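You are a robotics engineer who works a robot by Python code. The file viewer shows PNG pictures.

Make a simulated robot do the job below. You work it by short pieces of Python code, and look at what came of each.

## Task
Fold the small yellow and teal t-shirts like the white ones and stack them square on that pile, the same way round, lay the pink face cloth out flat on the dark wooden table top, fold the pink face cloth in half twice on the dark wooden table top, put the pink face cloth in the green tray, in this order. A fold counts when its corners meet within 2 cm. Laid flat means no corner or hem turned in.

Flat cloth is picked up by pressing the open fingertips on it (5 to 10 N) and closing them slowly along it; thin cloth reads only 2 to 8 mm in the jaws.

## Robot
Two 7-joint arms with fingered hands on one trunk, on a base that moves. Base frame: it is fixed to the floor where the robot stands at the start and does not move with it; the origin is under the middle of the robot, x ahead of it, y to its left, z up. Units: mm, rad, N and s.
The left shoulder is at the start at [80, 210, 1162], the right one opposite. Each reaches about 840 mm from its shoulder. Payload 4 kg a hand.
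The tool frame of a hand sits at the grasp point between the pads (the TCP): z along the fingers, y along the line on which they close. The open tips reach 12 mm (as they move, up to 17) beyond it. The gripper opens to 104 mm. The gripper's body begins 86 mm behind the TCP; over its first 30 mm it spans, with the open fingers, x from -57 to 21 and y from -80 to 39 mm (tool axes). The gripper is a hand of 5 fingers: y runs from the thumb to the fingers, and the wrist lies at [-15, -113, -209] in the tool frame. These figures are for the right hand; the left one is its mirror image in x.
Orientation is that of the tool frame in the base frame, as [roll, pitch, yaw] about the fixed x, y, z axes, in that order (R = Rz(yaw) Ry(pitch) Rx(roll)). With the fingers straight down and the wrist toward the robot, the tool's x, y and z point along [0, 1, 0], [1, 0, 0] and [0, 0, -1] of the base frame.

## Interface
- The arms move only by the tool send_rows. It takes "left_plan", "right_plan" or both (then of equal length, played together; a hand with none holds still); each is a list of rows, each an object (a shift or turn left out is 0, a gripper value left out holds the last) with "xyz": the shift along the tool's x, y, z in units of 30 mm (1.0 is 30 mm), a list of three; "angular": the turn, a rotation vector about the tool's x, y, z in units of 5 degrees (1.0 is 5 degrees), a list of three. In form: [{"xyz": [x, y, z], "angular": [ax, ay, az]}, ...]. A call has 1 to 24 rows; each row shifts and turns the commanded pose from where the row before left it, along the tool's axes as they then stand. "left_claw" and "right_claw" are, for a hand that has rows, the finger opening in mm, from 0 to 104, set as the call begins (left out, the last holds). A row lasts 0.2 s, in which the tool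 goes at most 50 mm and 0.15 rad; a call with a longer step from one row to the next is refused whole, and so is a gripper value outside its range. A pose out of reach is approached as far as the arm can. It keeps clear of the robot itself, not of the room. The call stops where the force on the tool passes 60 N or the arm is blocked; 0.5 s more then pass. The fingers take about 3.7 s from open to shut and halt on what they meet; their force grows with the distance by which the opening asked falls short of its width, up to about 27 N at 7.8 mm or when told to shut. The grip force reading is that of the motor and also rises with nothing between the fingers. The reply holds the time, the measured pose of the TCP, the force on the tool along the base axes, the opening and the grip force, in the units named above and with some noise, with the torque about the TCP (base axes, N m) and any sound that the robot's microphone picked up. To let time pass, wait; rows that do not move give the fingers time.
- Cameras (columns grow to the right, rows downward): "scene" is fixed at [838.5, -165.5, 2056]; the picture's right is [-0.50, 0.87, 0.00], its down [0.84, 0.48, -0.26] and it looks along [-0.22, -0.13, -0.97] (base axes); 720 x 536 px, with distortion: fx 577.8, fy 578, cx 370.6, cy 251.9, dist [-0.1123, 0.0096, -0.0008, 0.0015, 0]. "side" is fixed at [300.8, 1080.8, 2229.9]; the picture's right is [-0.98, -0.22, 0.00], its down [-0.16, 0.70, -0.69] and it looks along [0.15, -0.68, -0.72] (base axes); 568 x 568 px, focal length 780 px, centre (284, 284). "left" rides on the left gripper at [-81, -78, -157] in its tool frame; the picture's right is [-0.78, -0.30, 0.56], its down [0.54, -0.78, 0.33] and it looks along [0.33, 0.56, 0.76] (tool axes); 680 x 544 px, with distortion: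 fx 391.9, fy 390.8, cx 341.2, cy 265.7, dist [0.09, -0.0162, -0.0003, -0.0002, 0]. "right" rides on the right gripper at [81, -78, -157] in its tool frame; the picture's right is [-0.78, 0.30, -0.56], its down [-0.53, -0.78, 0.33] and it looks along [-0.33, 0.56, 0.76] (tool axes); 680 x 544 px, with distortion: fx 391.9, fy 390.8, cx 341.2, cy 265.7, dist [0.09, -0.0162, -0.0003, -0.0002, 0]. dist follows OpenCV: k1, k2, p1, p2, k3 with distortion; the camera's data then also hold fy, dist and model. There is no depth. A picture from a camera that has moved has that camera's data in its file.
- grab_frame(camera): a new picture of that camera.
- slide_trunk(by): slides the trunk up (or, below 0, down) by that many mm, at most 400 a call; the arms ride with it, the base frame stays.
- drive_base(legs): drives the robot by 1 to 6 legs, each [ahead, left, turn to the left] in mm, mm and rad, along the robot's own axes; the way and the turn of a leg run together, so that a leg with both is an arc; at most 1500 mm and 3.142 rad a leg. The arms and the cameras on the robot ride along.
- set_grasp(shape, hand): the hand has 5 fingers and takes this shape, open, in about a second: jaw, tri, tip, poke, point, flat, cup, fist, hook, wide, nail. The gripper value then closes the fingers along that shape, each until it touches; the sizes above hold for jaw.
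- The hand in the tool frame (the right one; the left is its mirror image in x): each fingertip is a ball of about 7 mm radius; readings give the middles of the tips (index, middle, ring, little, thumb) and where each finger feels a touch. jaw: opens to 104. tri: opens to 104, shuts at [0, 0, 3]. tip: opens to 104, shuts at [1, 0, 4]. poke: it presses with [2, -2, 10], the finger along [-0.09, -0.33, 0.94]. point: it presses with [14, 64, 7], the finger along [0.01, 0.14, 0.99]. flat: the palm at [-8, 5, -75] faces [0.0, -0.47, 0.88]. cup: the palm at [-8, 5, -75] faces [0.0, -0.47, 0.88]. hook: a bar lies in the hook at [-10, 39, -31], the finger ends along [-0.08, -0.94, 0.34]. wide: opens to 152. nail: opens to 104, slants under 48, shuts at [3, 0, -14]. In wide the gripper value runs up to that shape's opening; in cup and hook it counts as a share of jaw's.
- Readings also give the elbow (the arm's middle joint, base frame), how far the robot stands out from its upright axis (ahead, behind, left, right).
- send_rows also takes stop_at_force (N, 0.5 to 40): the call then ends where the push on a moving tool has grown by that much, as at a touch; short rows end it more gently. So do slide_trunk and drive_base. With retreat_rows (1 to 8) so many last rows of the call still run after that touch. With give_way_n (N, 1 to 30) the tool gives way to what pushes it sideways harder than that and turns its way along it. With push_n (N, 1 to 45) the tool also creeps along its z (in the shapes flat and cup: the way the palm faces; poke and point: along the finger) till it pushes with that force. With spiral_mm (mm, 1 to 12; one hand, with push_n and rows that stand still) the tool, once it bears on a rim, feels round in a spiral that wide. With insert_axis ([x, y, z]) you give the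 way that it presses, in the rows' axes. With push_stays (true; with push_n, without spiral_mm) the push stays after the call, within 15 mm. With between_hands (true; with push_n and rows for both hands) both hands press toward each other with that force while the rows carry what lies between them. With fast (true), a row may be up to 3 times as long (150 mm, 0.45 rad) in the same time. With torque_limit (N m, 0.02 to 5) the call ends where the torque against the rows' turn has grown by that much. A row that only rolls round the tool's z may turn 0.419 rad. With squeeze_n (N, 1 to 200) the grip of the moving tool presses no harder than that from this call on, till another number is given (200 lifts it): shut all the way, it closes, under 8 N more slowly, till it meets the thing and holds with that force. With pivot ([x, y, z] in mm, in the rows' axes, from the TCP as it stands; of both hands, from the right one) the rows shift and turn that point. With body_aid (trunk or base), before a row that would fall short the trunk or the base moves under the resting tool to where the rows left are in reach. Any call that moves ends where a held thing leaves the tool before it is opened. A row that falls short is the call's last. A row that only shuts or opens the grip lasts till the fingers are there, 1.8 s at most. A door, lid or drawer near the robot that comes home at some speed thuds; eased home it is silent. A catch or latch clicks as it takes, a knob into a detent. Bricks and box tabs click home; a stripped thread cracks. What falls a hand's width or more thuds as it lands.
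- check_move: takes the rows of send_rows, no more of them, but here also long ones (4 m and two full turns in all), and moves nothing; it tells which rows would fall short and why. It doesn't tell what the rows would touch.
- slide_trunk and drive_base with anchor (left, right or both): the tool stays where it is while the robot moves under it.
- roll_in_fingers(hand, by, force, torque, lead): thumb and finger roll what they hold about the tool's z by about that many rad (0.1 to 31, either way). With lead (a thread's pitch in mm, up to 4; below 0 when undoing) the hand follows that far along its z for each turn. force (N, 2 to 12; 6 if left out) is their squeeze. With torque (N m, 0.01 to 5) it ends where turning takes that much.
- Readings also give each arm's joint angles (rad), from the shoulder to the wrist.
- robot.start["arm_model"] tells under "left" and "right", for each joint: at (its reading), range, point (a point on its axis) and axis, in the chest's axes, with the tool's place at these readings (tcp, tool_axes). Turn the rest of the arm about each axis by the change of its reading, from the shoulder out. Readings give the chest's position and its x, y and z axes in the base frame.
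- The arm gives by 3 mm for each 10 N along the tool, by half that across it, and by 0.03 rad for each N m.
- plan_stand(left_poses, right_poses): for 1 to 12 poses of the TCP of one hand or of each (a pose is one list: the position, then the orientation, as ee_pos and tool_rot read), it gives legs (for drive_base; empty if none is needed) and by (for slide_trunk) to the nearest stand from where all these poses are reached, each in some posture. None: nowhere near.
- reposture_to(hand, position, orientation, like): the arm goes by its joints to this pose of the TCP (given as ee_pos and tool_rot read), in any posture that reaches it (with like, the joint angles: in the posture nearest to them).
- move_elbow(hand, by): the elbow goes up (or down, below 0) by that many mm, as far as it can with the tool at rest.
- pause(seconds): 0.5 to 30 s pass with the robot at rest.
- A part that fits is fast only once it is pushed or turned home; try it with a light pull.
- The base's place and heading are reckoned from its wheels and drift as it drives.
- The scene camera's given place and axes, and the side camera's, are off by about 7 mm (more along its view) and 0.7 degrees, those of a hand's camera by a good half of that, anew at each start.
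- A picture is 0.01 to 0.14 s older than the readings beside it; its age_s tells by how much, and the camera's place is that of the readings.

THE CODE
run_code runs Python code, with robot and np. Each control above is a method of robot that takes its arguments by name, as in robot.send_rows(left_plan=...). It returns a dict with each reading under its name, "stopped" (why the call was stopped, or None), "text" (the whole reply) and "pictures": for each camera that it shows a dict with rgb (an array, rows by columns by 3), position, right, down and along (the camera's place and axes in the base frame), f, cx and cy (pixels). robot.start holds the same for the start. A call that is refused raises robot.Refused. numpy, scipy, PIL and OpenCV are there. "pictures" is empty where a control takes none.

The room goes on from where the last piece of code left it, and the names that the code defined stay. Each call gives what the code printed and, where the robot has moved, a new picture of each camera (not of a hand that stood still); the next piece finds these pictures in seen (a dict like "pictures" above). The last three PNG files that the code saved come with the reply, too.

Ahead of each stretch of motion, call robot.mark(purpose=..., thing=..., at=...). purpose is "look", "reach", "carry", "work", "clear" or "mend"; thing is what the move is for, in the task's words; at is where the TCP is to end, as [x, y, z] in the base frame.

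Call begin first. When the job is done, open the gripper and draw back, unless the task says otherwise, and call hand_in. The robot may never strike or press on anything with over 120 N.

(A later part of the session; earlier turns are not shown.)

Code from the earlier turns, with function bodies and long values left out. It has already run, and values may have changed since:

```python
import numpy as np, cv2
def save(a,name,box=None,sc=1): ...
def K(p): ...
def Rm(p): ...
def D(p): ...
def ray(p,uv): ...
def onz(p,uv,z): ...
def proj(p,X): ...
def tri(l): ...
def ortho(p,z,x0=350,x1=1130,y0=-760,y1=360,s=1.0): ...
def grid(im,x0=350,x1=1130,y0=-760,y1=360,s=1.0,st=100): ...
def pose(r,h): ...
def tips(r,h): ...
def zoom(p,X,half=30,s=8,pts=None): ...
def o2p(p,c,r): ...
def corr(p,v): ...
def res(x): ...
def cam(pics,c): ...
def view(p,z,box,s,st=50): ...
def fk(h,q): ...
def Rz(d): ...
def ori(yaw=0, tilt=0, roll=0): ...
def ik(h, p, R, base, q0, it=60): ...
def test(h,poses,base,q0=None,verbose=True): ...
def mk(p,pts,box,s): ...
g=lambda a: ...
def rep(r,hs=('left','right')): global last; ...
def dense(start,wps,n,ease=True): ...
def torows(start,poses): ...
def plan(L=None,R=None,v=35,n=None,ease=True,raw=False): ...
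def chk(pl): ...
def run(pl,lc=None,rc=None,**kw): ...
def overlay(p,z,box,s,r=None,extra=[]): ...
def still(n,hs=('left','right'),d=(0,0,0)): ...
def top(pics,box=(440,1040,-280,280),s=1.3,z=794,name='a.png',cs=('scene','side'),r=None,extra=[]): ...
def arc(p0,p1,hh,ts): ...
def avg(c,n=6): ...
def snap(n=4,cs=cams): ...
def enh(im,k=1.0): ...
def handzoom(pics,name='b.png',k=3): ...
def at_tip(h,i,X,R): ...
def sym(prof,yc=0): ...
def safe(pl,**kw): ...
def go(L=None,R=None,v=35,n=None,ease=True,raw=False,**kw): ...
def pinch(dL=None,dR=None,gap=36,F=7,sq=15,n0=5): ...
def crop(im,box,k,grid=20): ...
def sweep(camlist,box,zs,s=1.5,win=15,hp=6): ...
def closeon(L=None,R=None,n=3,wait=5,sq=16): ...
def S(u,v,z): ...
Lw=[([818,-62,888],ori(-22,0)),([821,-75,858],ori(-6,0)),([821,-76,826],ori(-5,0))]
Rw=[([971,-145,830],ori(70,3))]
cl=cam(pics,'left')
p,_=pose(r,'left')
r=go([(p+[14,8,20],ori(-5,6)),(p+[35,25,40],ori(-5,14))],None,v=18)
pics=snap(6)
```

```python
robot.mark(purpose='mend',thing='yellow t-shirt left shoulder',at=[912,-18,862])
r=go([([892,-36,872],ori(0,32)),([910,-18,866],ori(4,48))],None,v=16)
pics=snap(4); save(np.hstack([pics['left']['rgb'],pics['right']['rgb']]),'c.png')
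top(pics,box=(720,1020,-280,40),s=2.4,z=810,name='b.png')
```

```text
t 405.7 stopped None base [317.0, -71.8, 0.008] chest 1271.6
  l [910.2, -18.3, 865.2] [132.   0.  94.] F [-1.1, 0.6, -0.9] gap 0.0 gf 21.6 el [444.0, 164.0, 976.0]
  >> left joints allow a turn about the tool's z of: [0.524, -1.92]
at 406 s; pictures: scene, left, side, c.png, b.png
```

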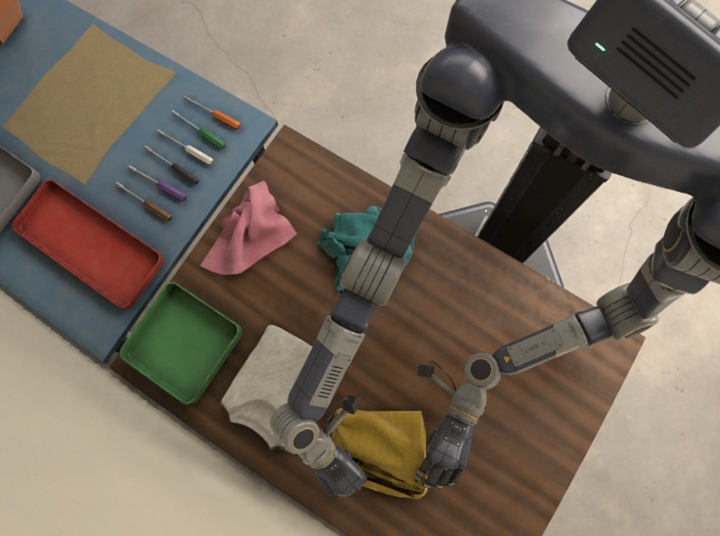

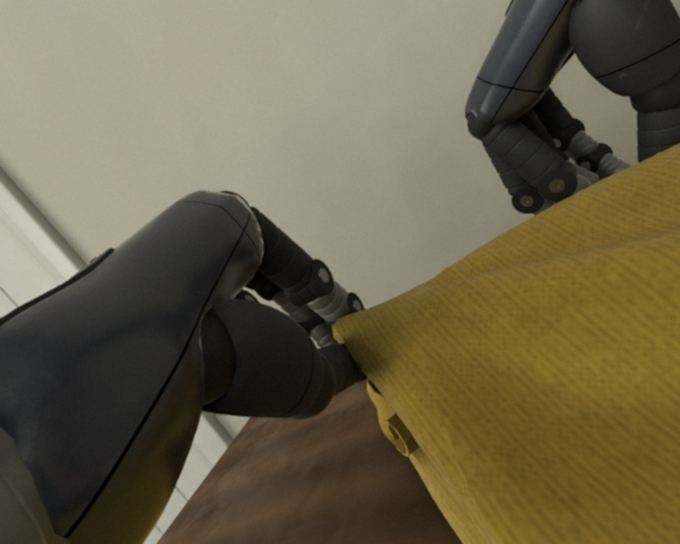

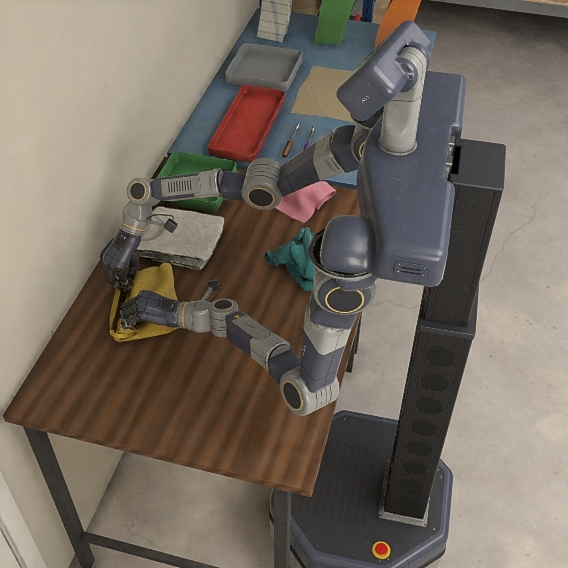

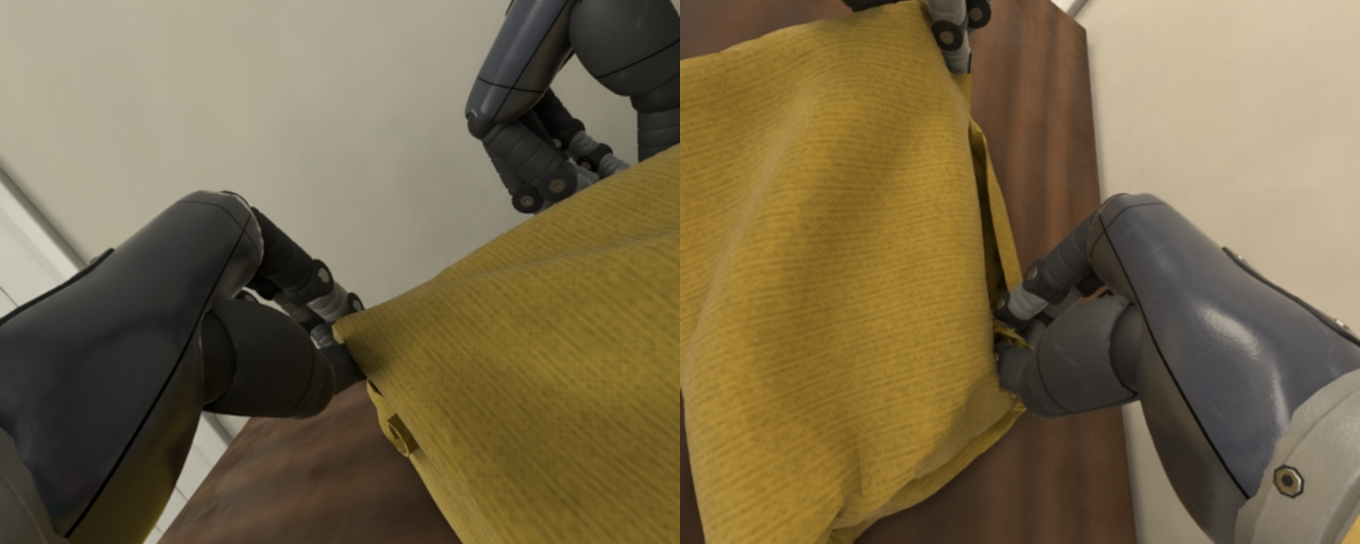

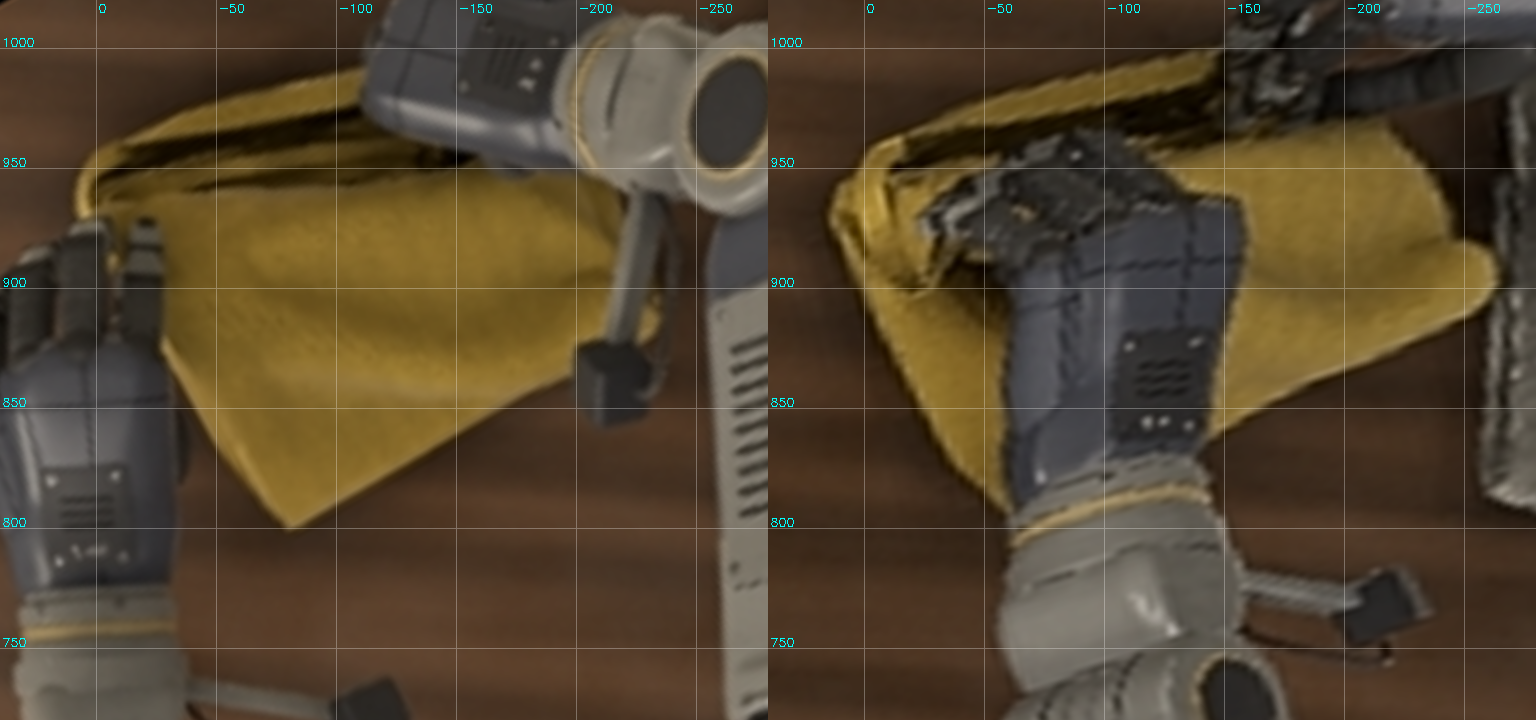

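```python
robot.mark(purpose='mend',thing='yellow t-shirt',at=[650,-40,835])
r=go([([895,-28,880],ori(0,28))],[([972,-145,816],ori(62,0))],v=14)
r=go(None,[([978,-143,815],None)],n=8,ease=False,rc=44)
Lw=[([885,-32,895],ori(-4,22)),([850,-40,935],ori(-12,12)),([780,-45,950],ori(-22,4)),([700,-42,905],ori(-34,-2)),([648,-36,838],ori(-42,-5))]
Rw=[([980,-145,860],ori(60,0)),([965,-175,910],ori(52,0)),([955,-190,925],ori(48,0))]
pl=plan(Lw,None,v=30); pr=plan(None,Rw,v=22); Z0={'xyz':[0,0,0]}
N=len(pl['left_plan'])+2
r=safe({'left_plan':[Z0]*2+pl['left_plan'],'right_plan':pr['right_plan']+[Z0]*(N-len(pr['right_plan']))})
pics=snap(4); save(np.hstack([pics['left']['rgb'],pics['right']['rgb']]),'c.png')
top(pics,box=(560,1040,-300,100),s=1.9,z=805,name='b.png')
```

```text
t 407.2 stopped None base [317.0, -71.8, 0.008] chest 1271.6
  l [895.0, -27.4, 880.4] [152.   0.  90.] F [0.8, 1.9, -2.5] gap 0.0 gf 22.1 el [454.0, 165.0, 978.0]
  r [971.8, -144.6, 816.8] [180.   0. 152.] F [0.9, 1.0, 1.1] gap 0.0 gf 22.0 el [635.0, -279.0, 1085.0]
  >> left joints allow a turn about the tool's z of: [4.189, -2.443] | right joints allow a turn about the tool's z of: [2.094, 0.0]
t 410.1 stopped None base [317.0, -71.8, 0.008] chest 1271.6
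  r [978.3, -143.8, 814.9] [180.   0. 152.] F [0.3, 0.9, 0.7] gap 24.3 gf 0.6 el [644.0, -275.0, 1098.0]
  >> right joints allow a turn about the tool's z of: [1.92, 0.0]
t 414.4 stopped None base [317.0, -71.8, 0.008] chest 1271.5
  l [648.2, -35.5, 838.8] [-175.    0.   48.] F [0.7, 0.9, 0.4] gap 0.0 gf 22.2 el [302.0, 105.0, 988.0]
  r [953.7, -189.4, 925.3] [-180.    0.  138.] F [0.0, 0.7, 0.2] gap 42.6 gf 0.0 el [600.0, -305.0, 1049.0]
  >> left joints allow a turn about the tool's z of: [3.665, -0.524] | right joints allow a turn about the tool's z of: [2.443, -0.873]
at 415 s; pictures: scene, right, left, side, c.png, b.png
```

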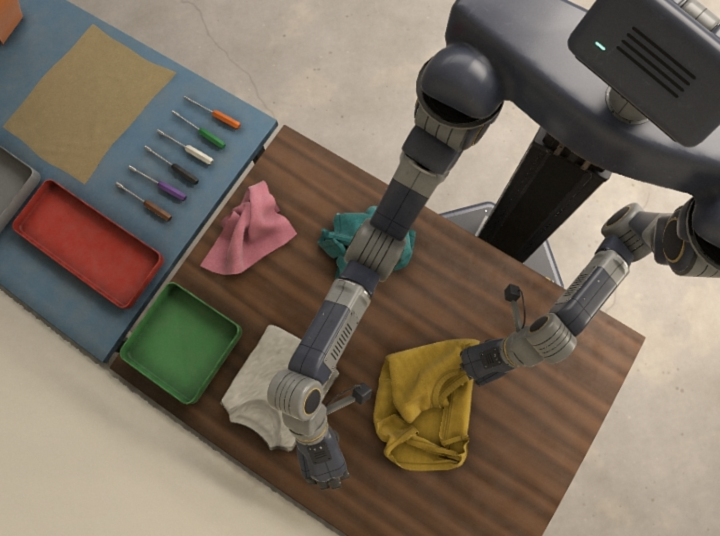

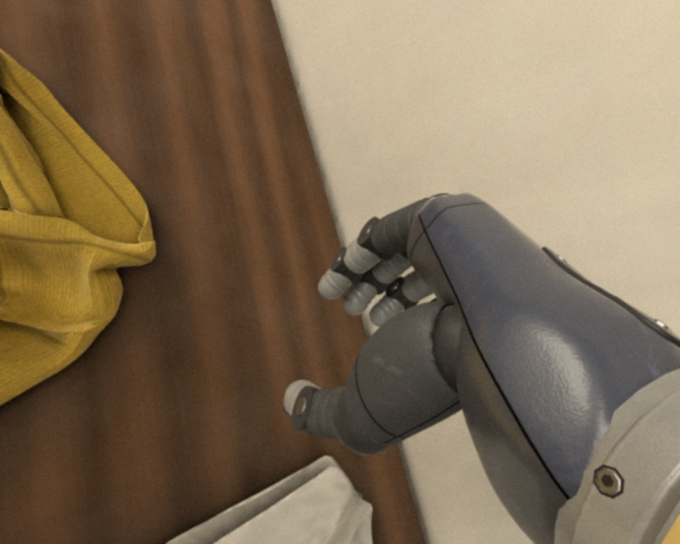

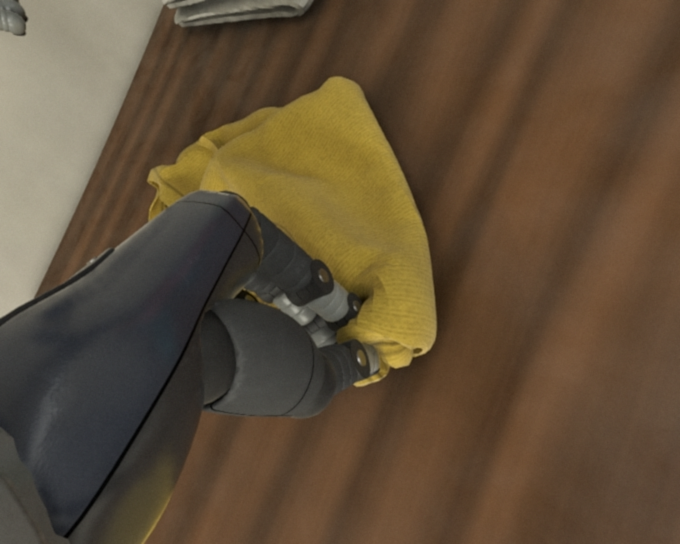

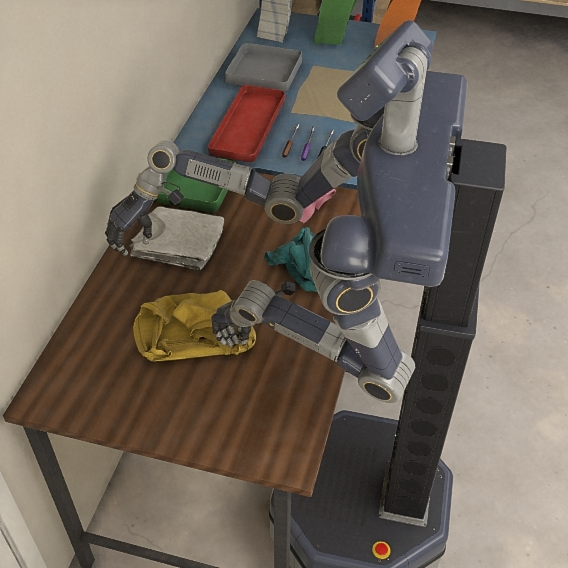

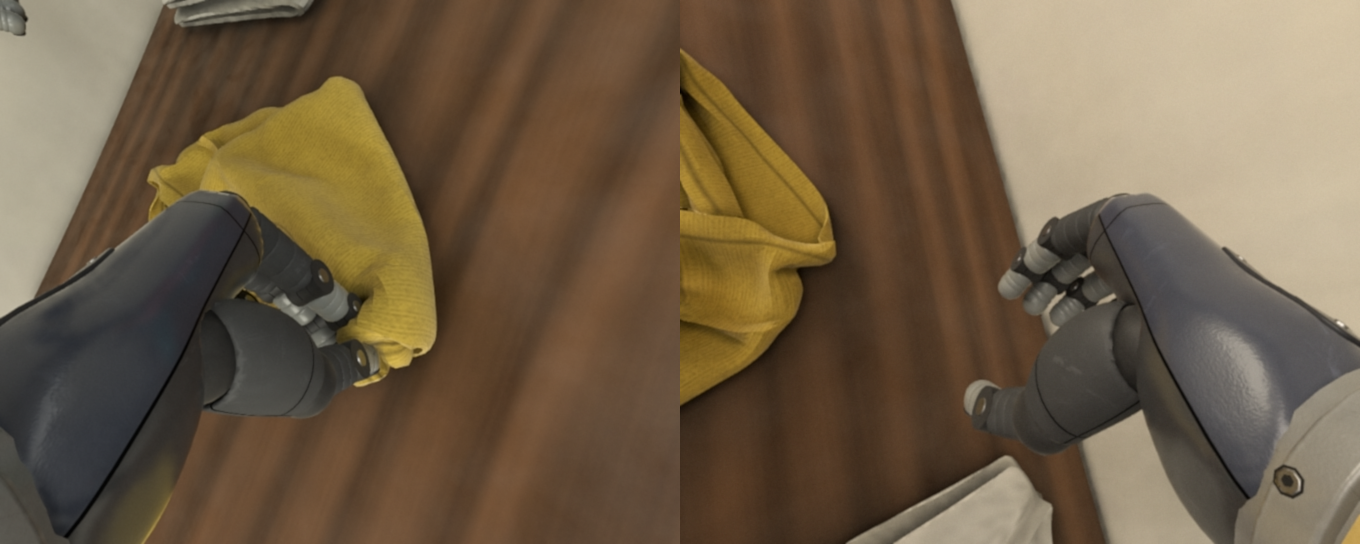

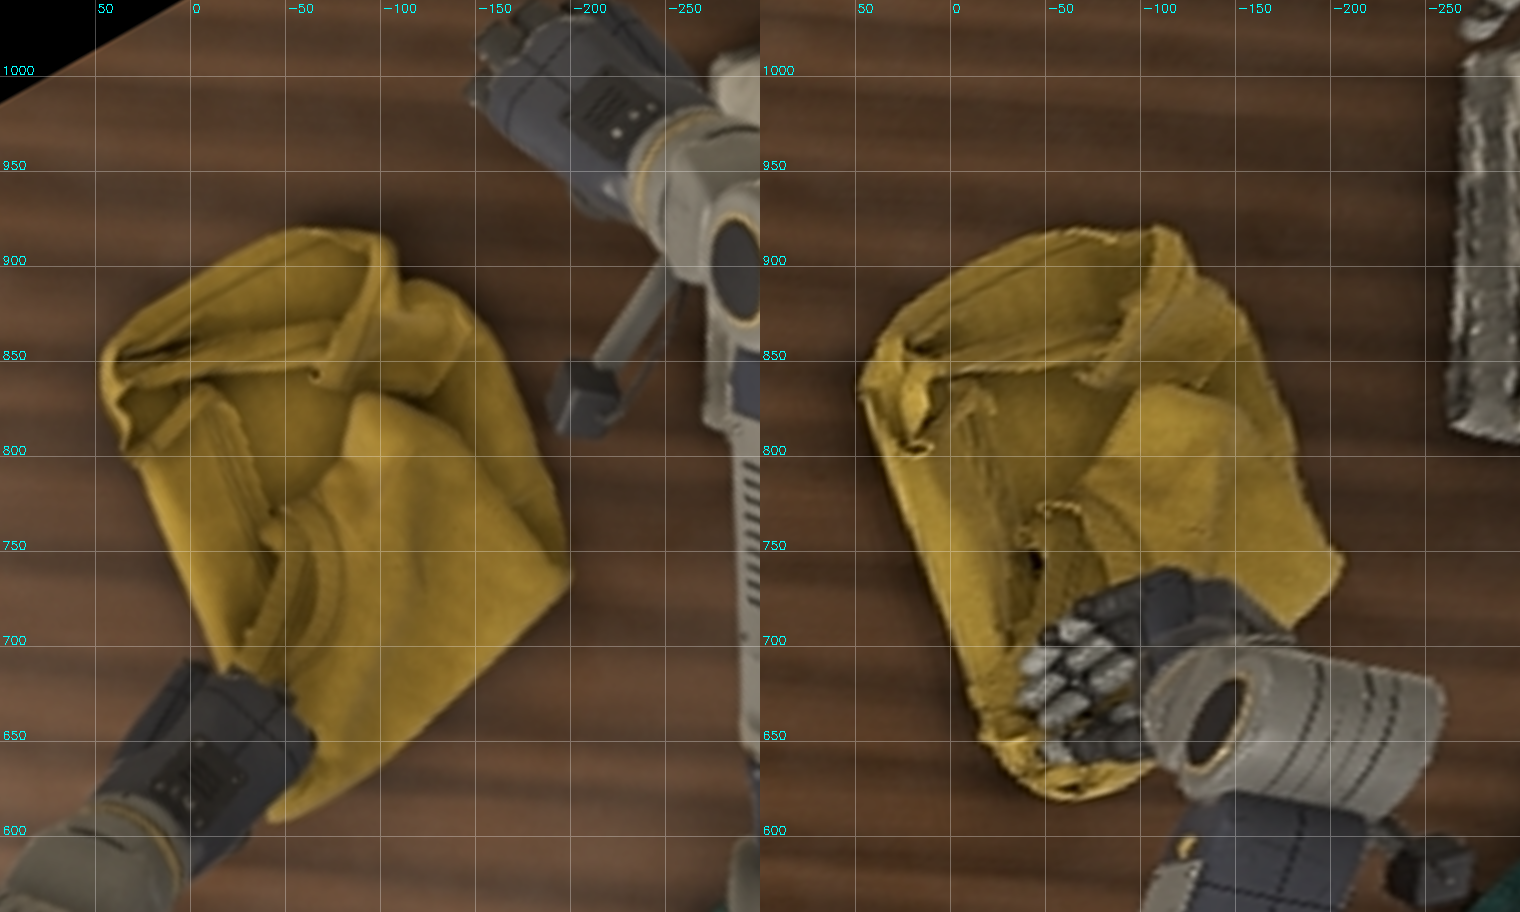

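```python
r=go([([642,-30,836],None)],None,n=9,ease=False,lc=44)
robot.mark(purpose='reach',thing='yellow t-shirt hem corners',at=[803,30,830])
Lw=[([640,-18,880],ori(-46,-2)),([715,30,910],ori(-62,0)),([800,60,895],ori(-72,0))]
Rw=[([900,-165,925],ori(58,0)),([835,-135,905],ori(65,0))]
r=go(Lw,Rw,v=32)
pics=snap(5)
save(np.hstack([pics['left']['rgb'],pics['right']['rgb']]),'c.png')
top(pics,box=(720,950,-170,80),s=3,z=820,name='b.png',cs=('left','right'))
```

```text
t 417.8 stopped None base [317.0, -71.8, 0.008] chest 1271.5
  l [641.5, -30.2, 836.6] [-175.    0.   48.] F [0.8, -0.5, 0.0] gap 44.1 gf 0.0 el [291.0, 100.0, 993.0]
  >> left joints allow a turn about the tool's z of: [3.665, -0.349]
t 420.7 stopped None base [317.0, -71.8, 0.008] chest 1271.4
  l [800.3, 60.5, 895.7] [-180.   -0.   18.] F [-0.6, -0.3, -0.4] gap 44.1 gf 0.1 el [499.0, 209.0, 997.0]
  r [835.2, -135.0, 905.0] [180.   0. 155.] F [1.0, 0.3, -0.1] gap 42.6 gf 0.0 el [525.0, -297.0, 999.0]
  >> left joints allow a turn about the tool's z of: [2.443, -4.363] | right joints allow a turn about the tool's z of: [3.84, -2.269]
at 421 s; pictures: scene, right, left, side, c.png, b.png
```

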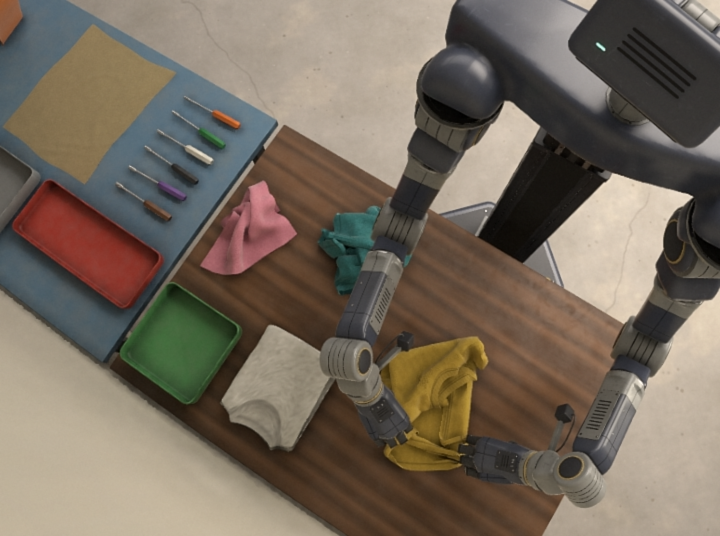

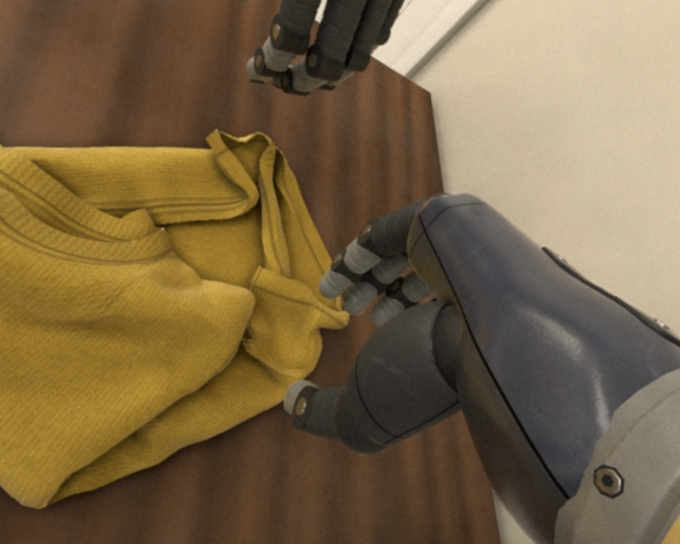

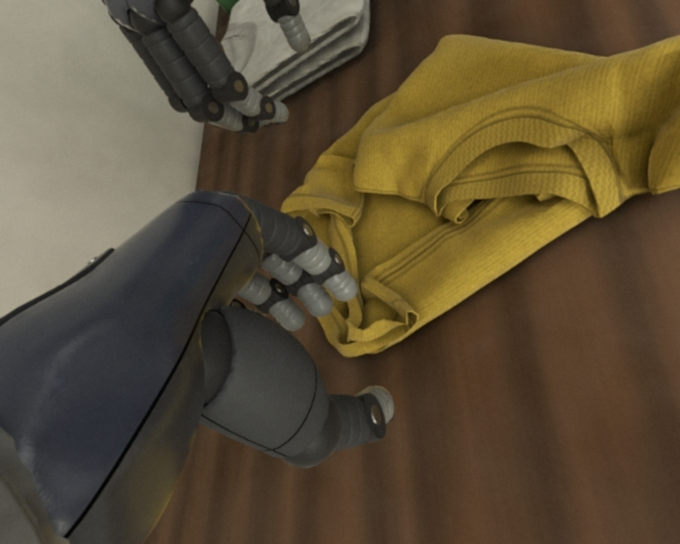

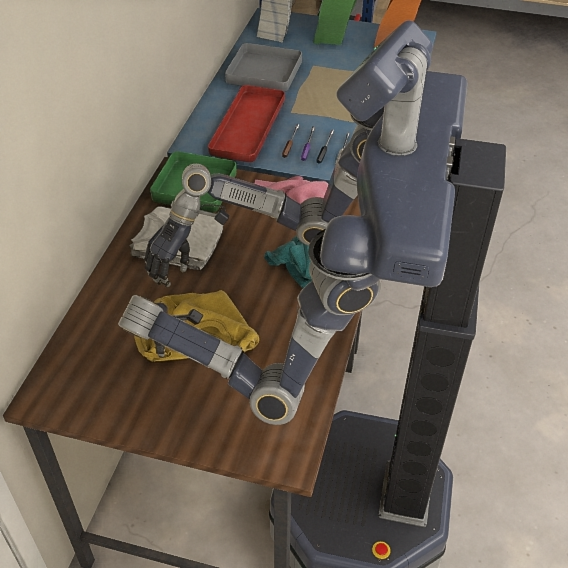

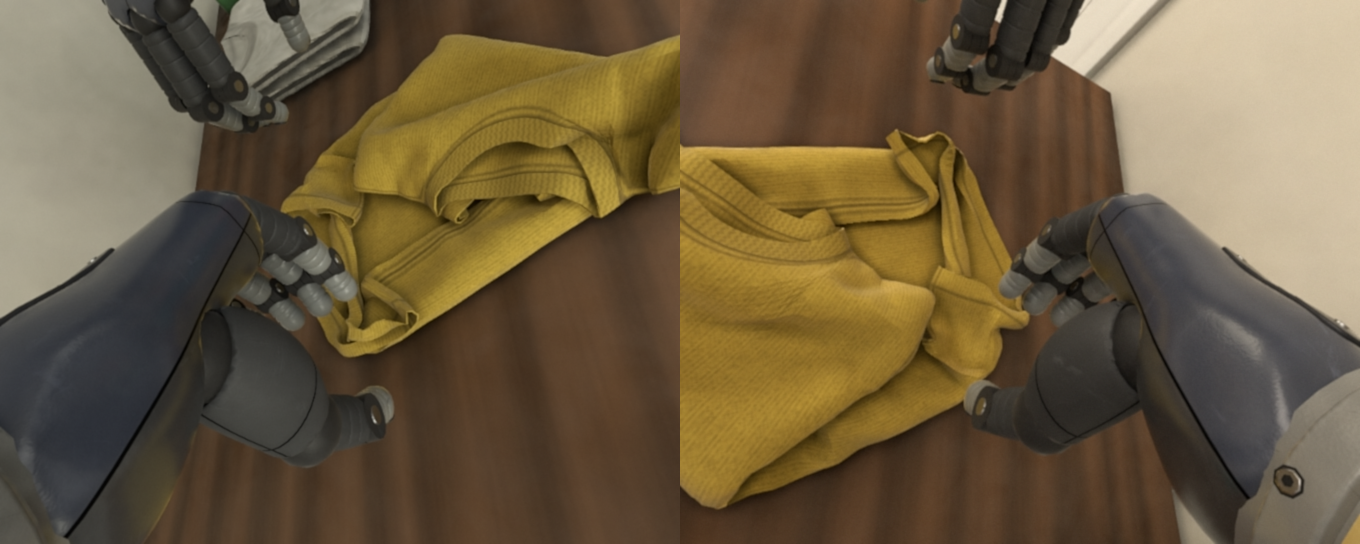

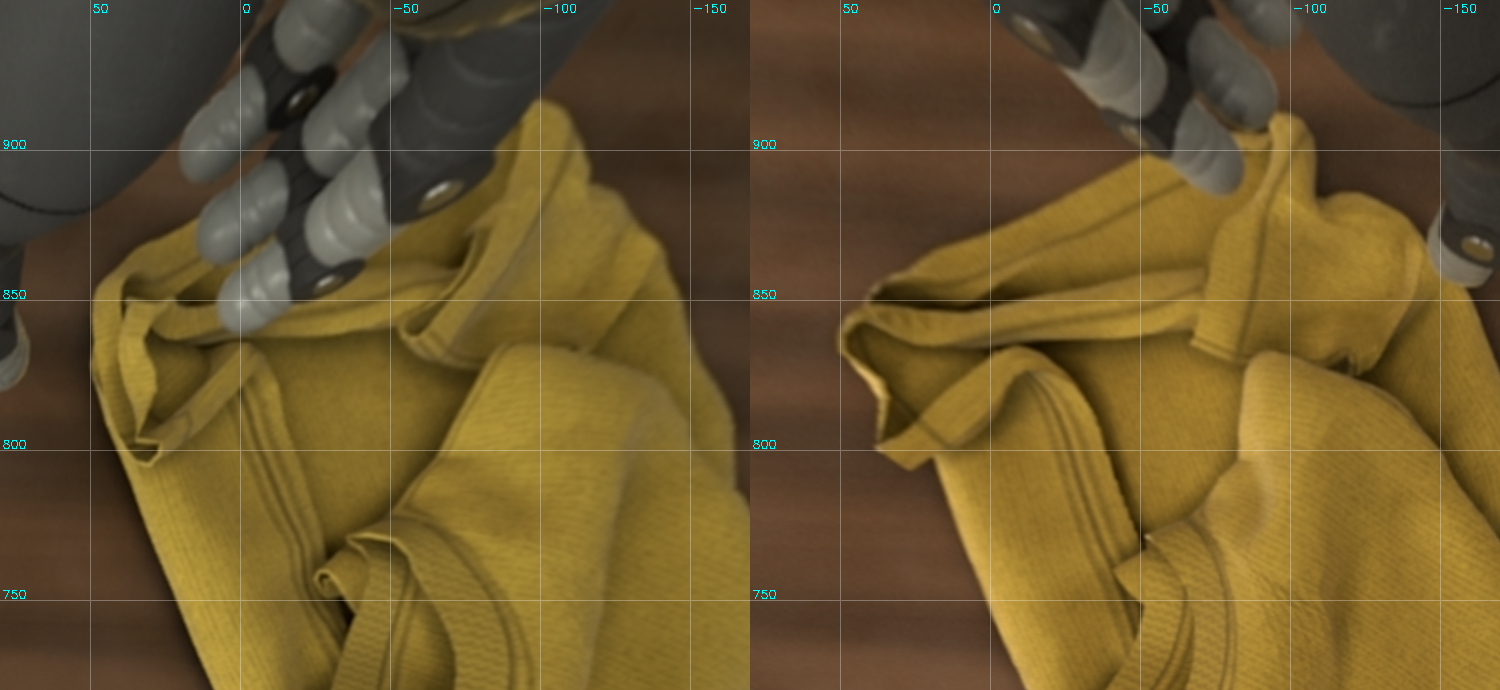

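```python
cl,cr,cs_,cd=[cam(pics,c) for c in('left','right','scene','side')]
save(np.hstack([crop(pics['left']['rgb'],(270,170,450,370),4.5),crop(pics['right']['rgb'],(190,115,370,390),4.5)[:900]]),'a.png')
for k,(a,b) in {'Lloop a':((416,315),(207,138)),'Lloop b':((409,325),(216,129)),'Lseam base':((366,276),(255,203)),'Rloop':((355,221),(259,266)),'Rloop b':((362,207),(252,284)),'Rfold':((283,208),(347,318))}.items(): print(k,tri([(cl,a),(cr,b)]))
```

```text
Lloop a (array([796.2,  29.7, 817.4]), [1.0, 1.0])
Lloop b (array([800.6,  36.6, 821.8]), [0.5, 0.5])
Lseam base (array([835.5, -11.2, 811.5]), [0.0, 0.0])
Rloop (array([840.8, -63. , 810.8]), [1.0, 1.0])
Rloop b (array([836.3, -76.7, 806.9]), [0.1, 0.1])
Rfold (array([911., -99., 821.]), [1.0, 1.0])
at 421 s; pictures: a.png
```

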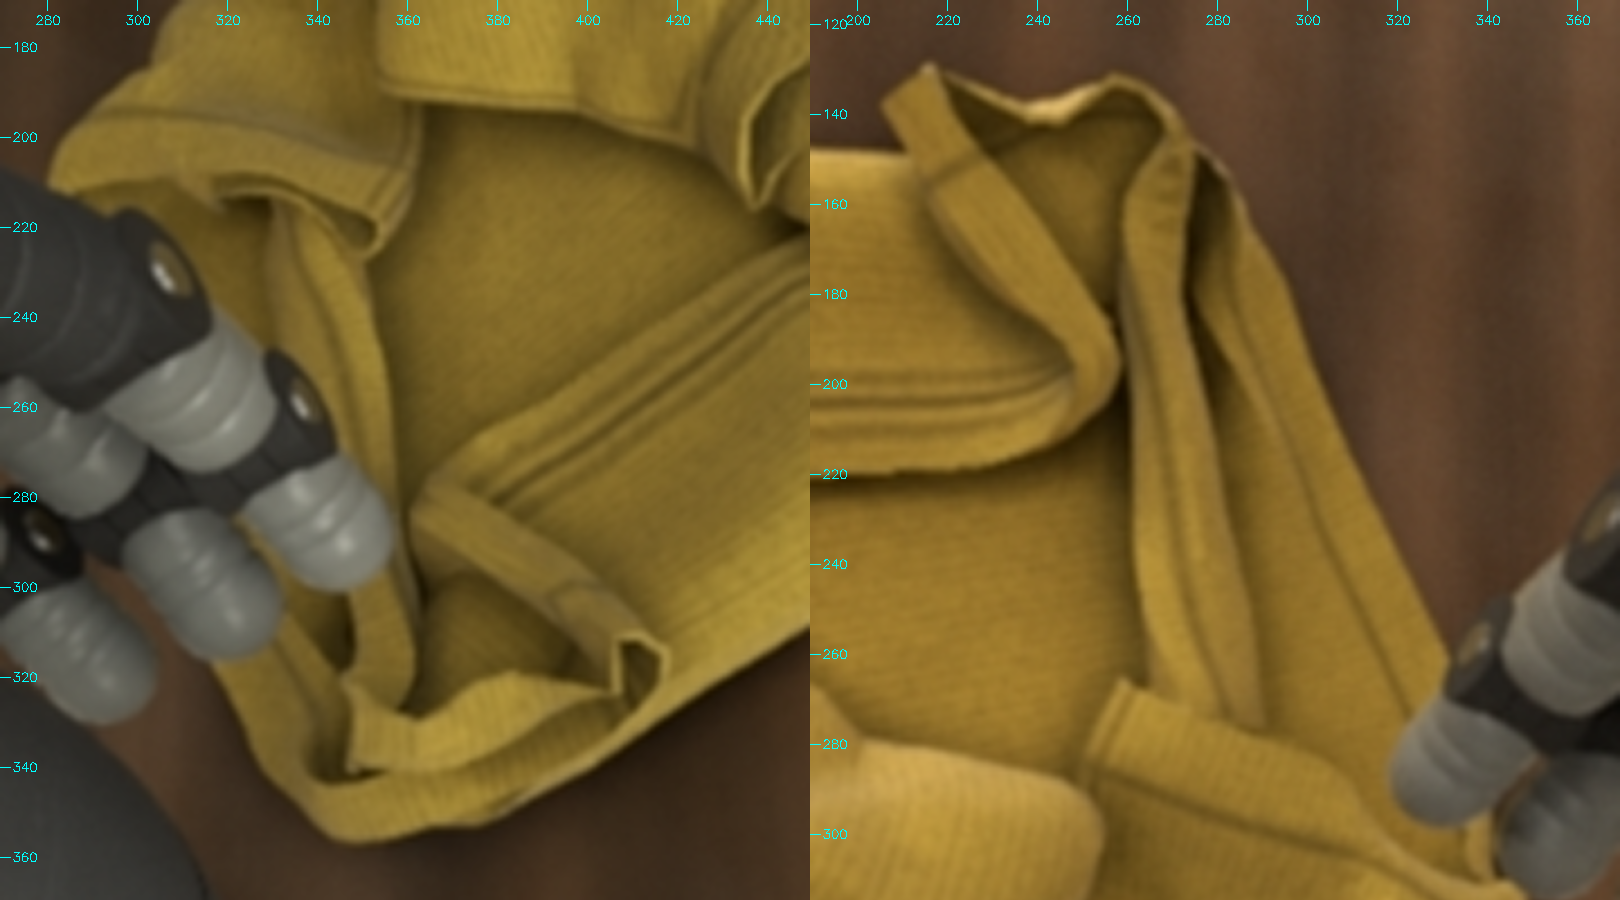

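```python
r=go([([806,38,860],ori(-72,0)),([808,31,822],ori(-72,0))],None,v=22)
pics=snap(3); handzoom(pics)
r=closeon(L=(0,0,-1),n=2,wait=7,sq=22)
ty=[t[1] for t in r['left_fingertips']]
if max(ty[:2])-ty[4]>8:
    r=go([([812,38,850],None),([830,75,875],ori(-66,0)),([835,115,880],ori(-62,0))],None,v=24)
pics=snap(5)
save(np.hstack([pics['left']['rgb'],pics['right']['rgb']]),'c.png')
top(pics,box=(720,950,-170,130),s=2.6,z=812,name='a.png',cs=('left','right'))
```

```text
t 422.2 stopped None base [317.0, -71.8, 0.008] chest 1271.4
  l [807.7, 30.7, 820.8] [-180.    0.   18.] F [-0.7, 0.6, 0.6] gap 44.1 gf 0.0 el [492.0, 195.0, 992.0]
  >> left joints allow a turn about the tool's z of: [2.094, -2.967]
t 426.1 stopped None base [317.0, -71.8, 0.008] chest 1271.4
  l [807.9, 30.6, 820.5] [-180.   -0.   18.] F [-0.9, -0.4, 0.7] gap 0.0 gf 22.2 el [492.0, 195.0, 992.0]
  >> left_mean force: [-0.66, -0.38, 0.5] | right_mean force: [0.54, -0.19, -1.04] | left joints allow a turn about the tool's z of: [2.094, -2.967]
left tips y [2.4, -0.1, -0.4, 0.6, -0.4]
at 426 s; pictures: scene, left, side, b.png, c.png, a.png
```

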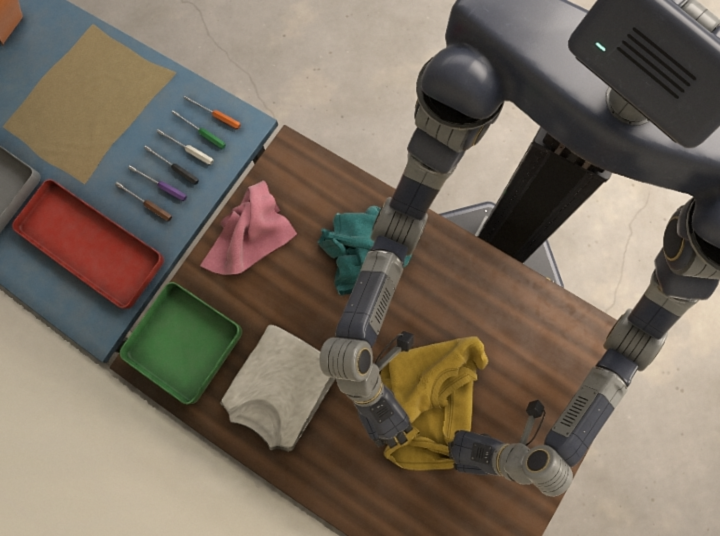

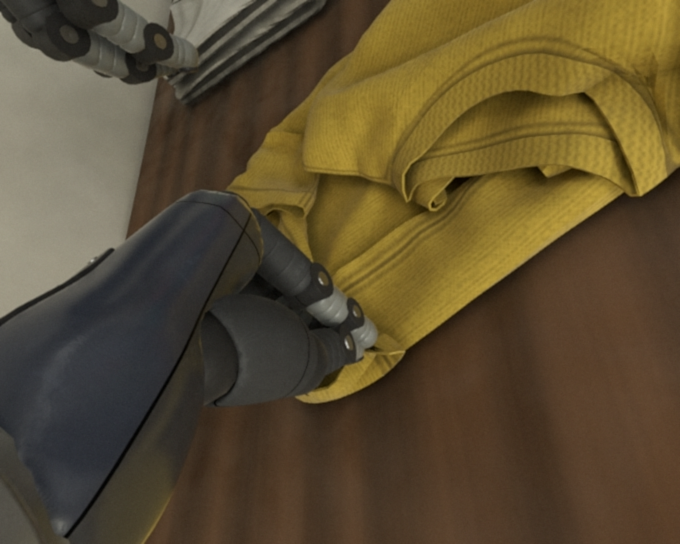

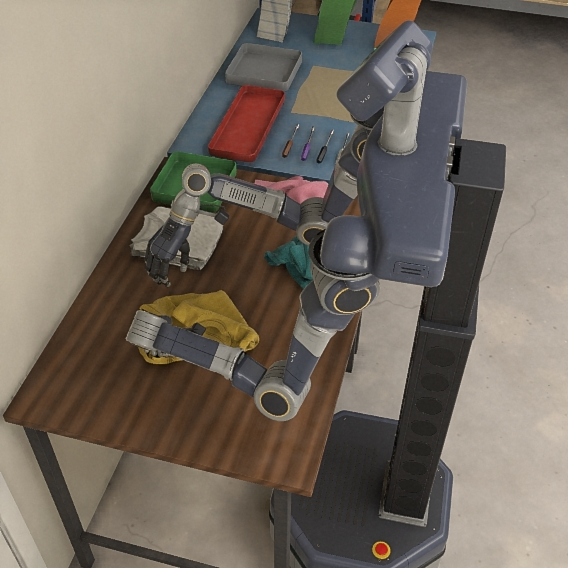

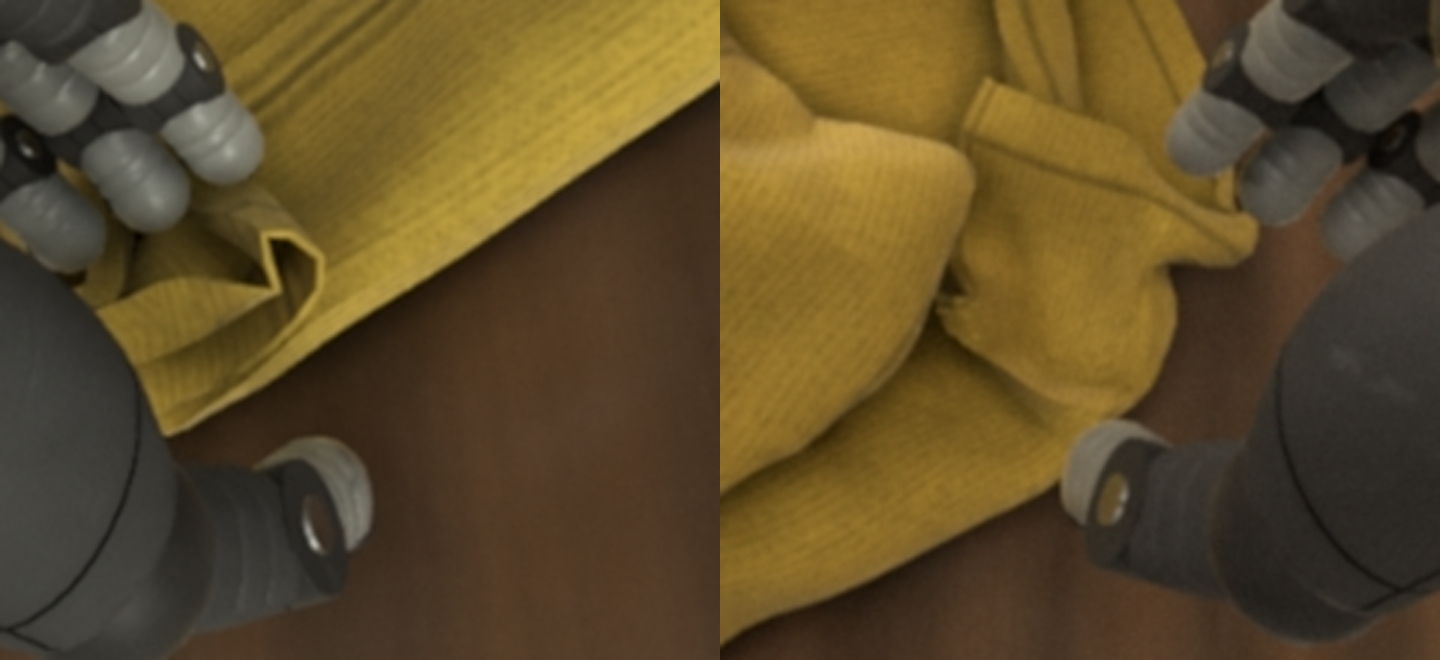

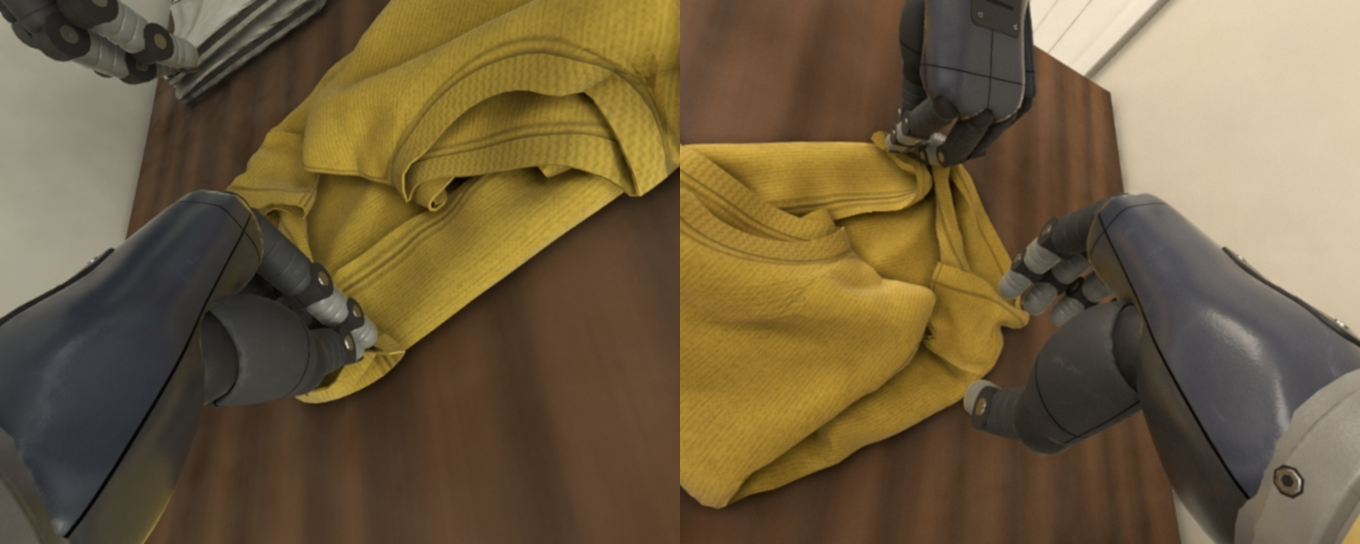

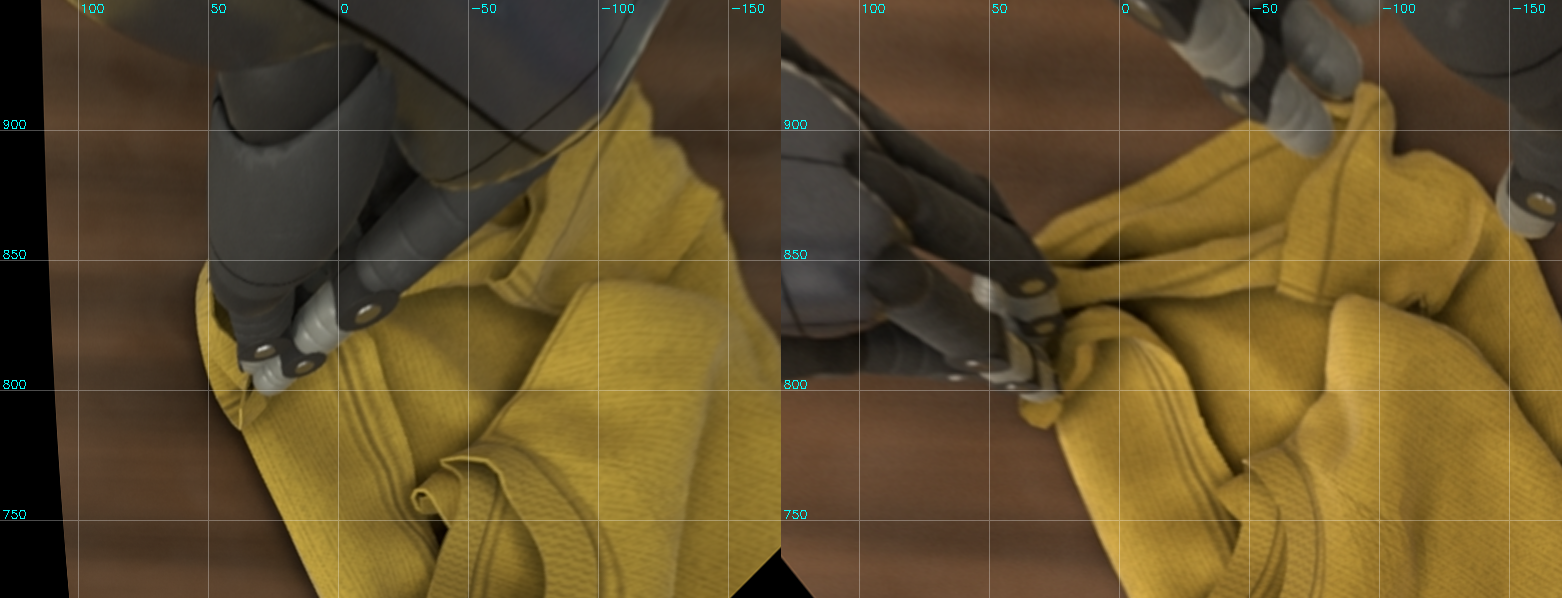

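```python
robot.mark(purpose='mend',thing='yellow t-shirt left hem corner',at=[806,42,812])
r=go([([807,34,836],None),([806,44,838],None)],None,n=7,ease=False,lc=34)
pics=snap(3); cl,cr=[cam(pics,c) for c in('left','right')]
save(np.hstack([crop(pics['left']['rgb'],(280,260,440,420),5),crop(pics['right']['rgb'],(150,80,310,240),5)]),'a.png')
```

```text
t 427.8 stopped None base [317.0, -71.8, 0.008] chest 1271.4
  l [805.9, 44.3, 837.8] [-180.   -0.   18.] F [0.1, -1.9, -0.6] gap 33.9 gf 0.1 el [491.0, 198.0, 992.0]
  >> left joints allow a turn about the tool's z of: [2.269, -4.189]
at 428 s; pictures: scene, left, side, a.png
```

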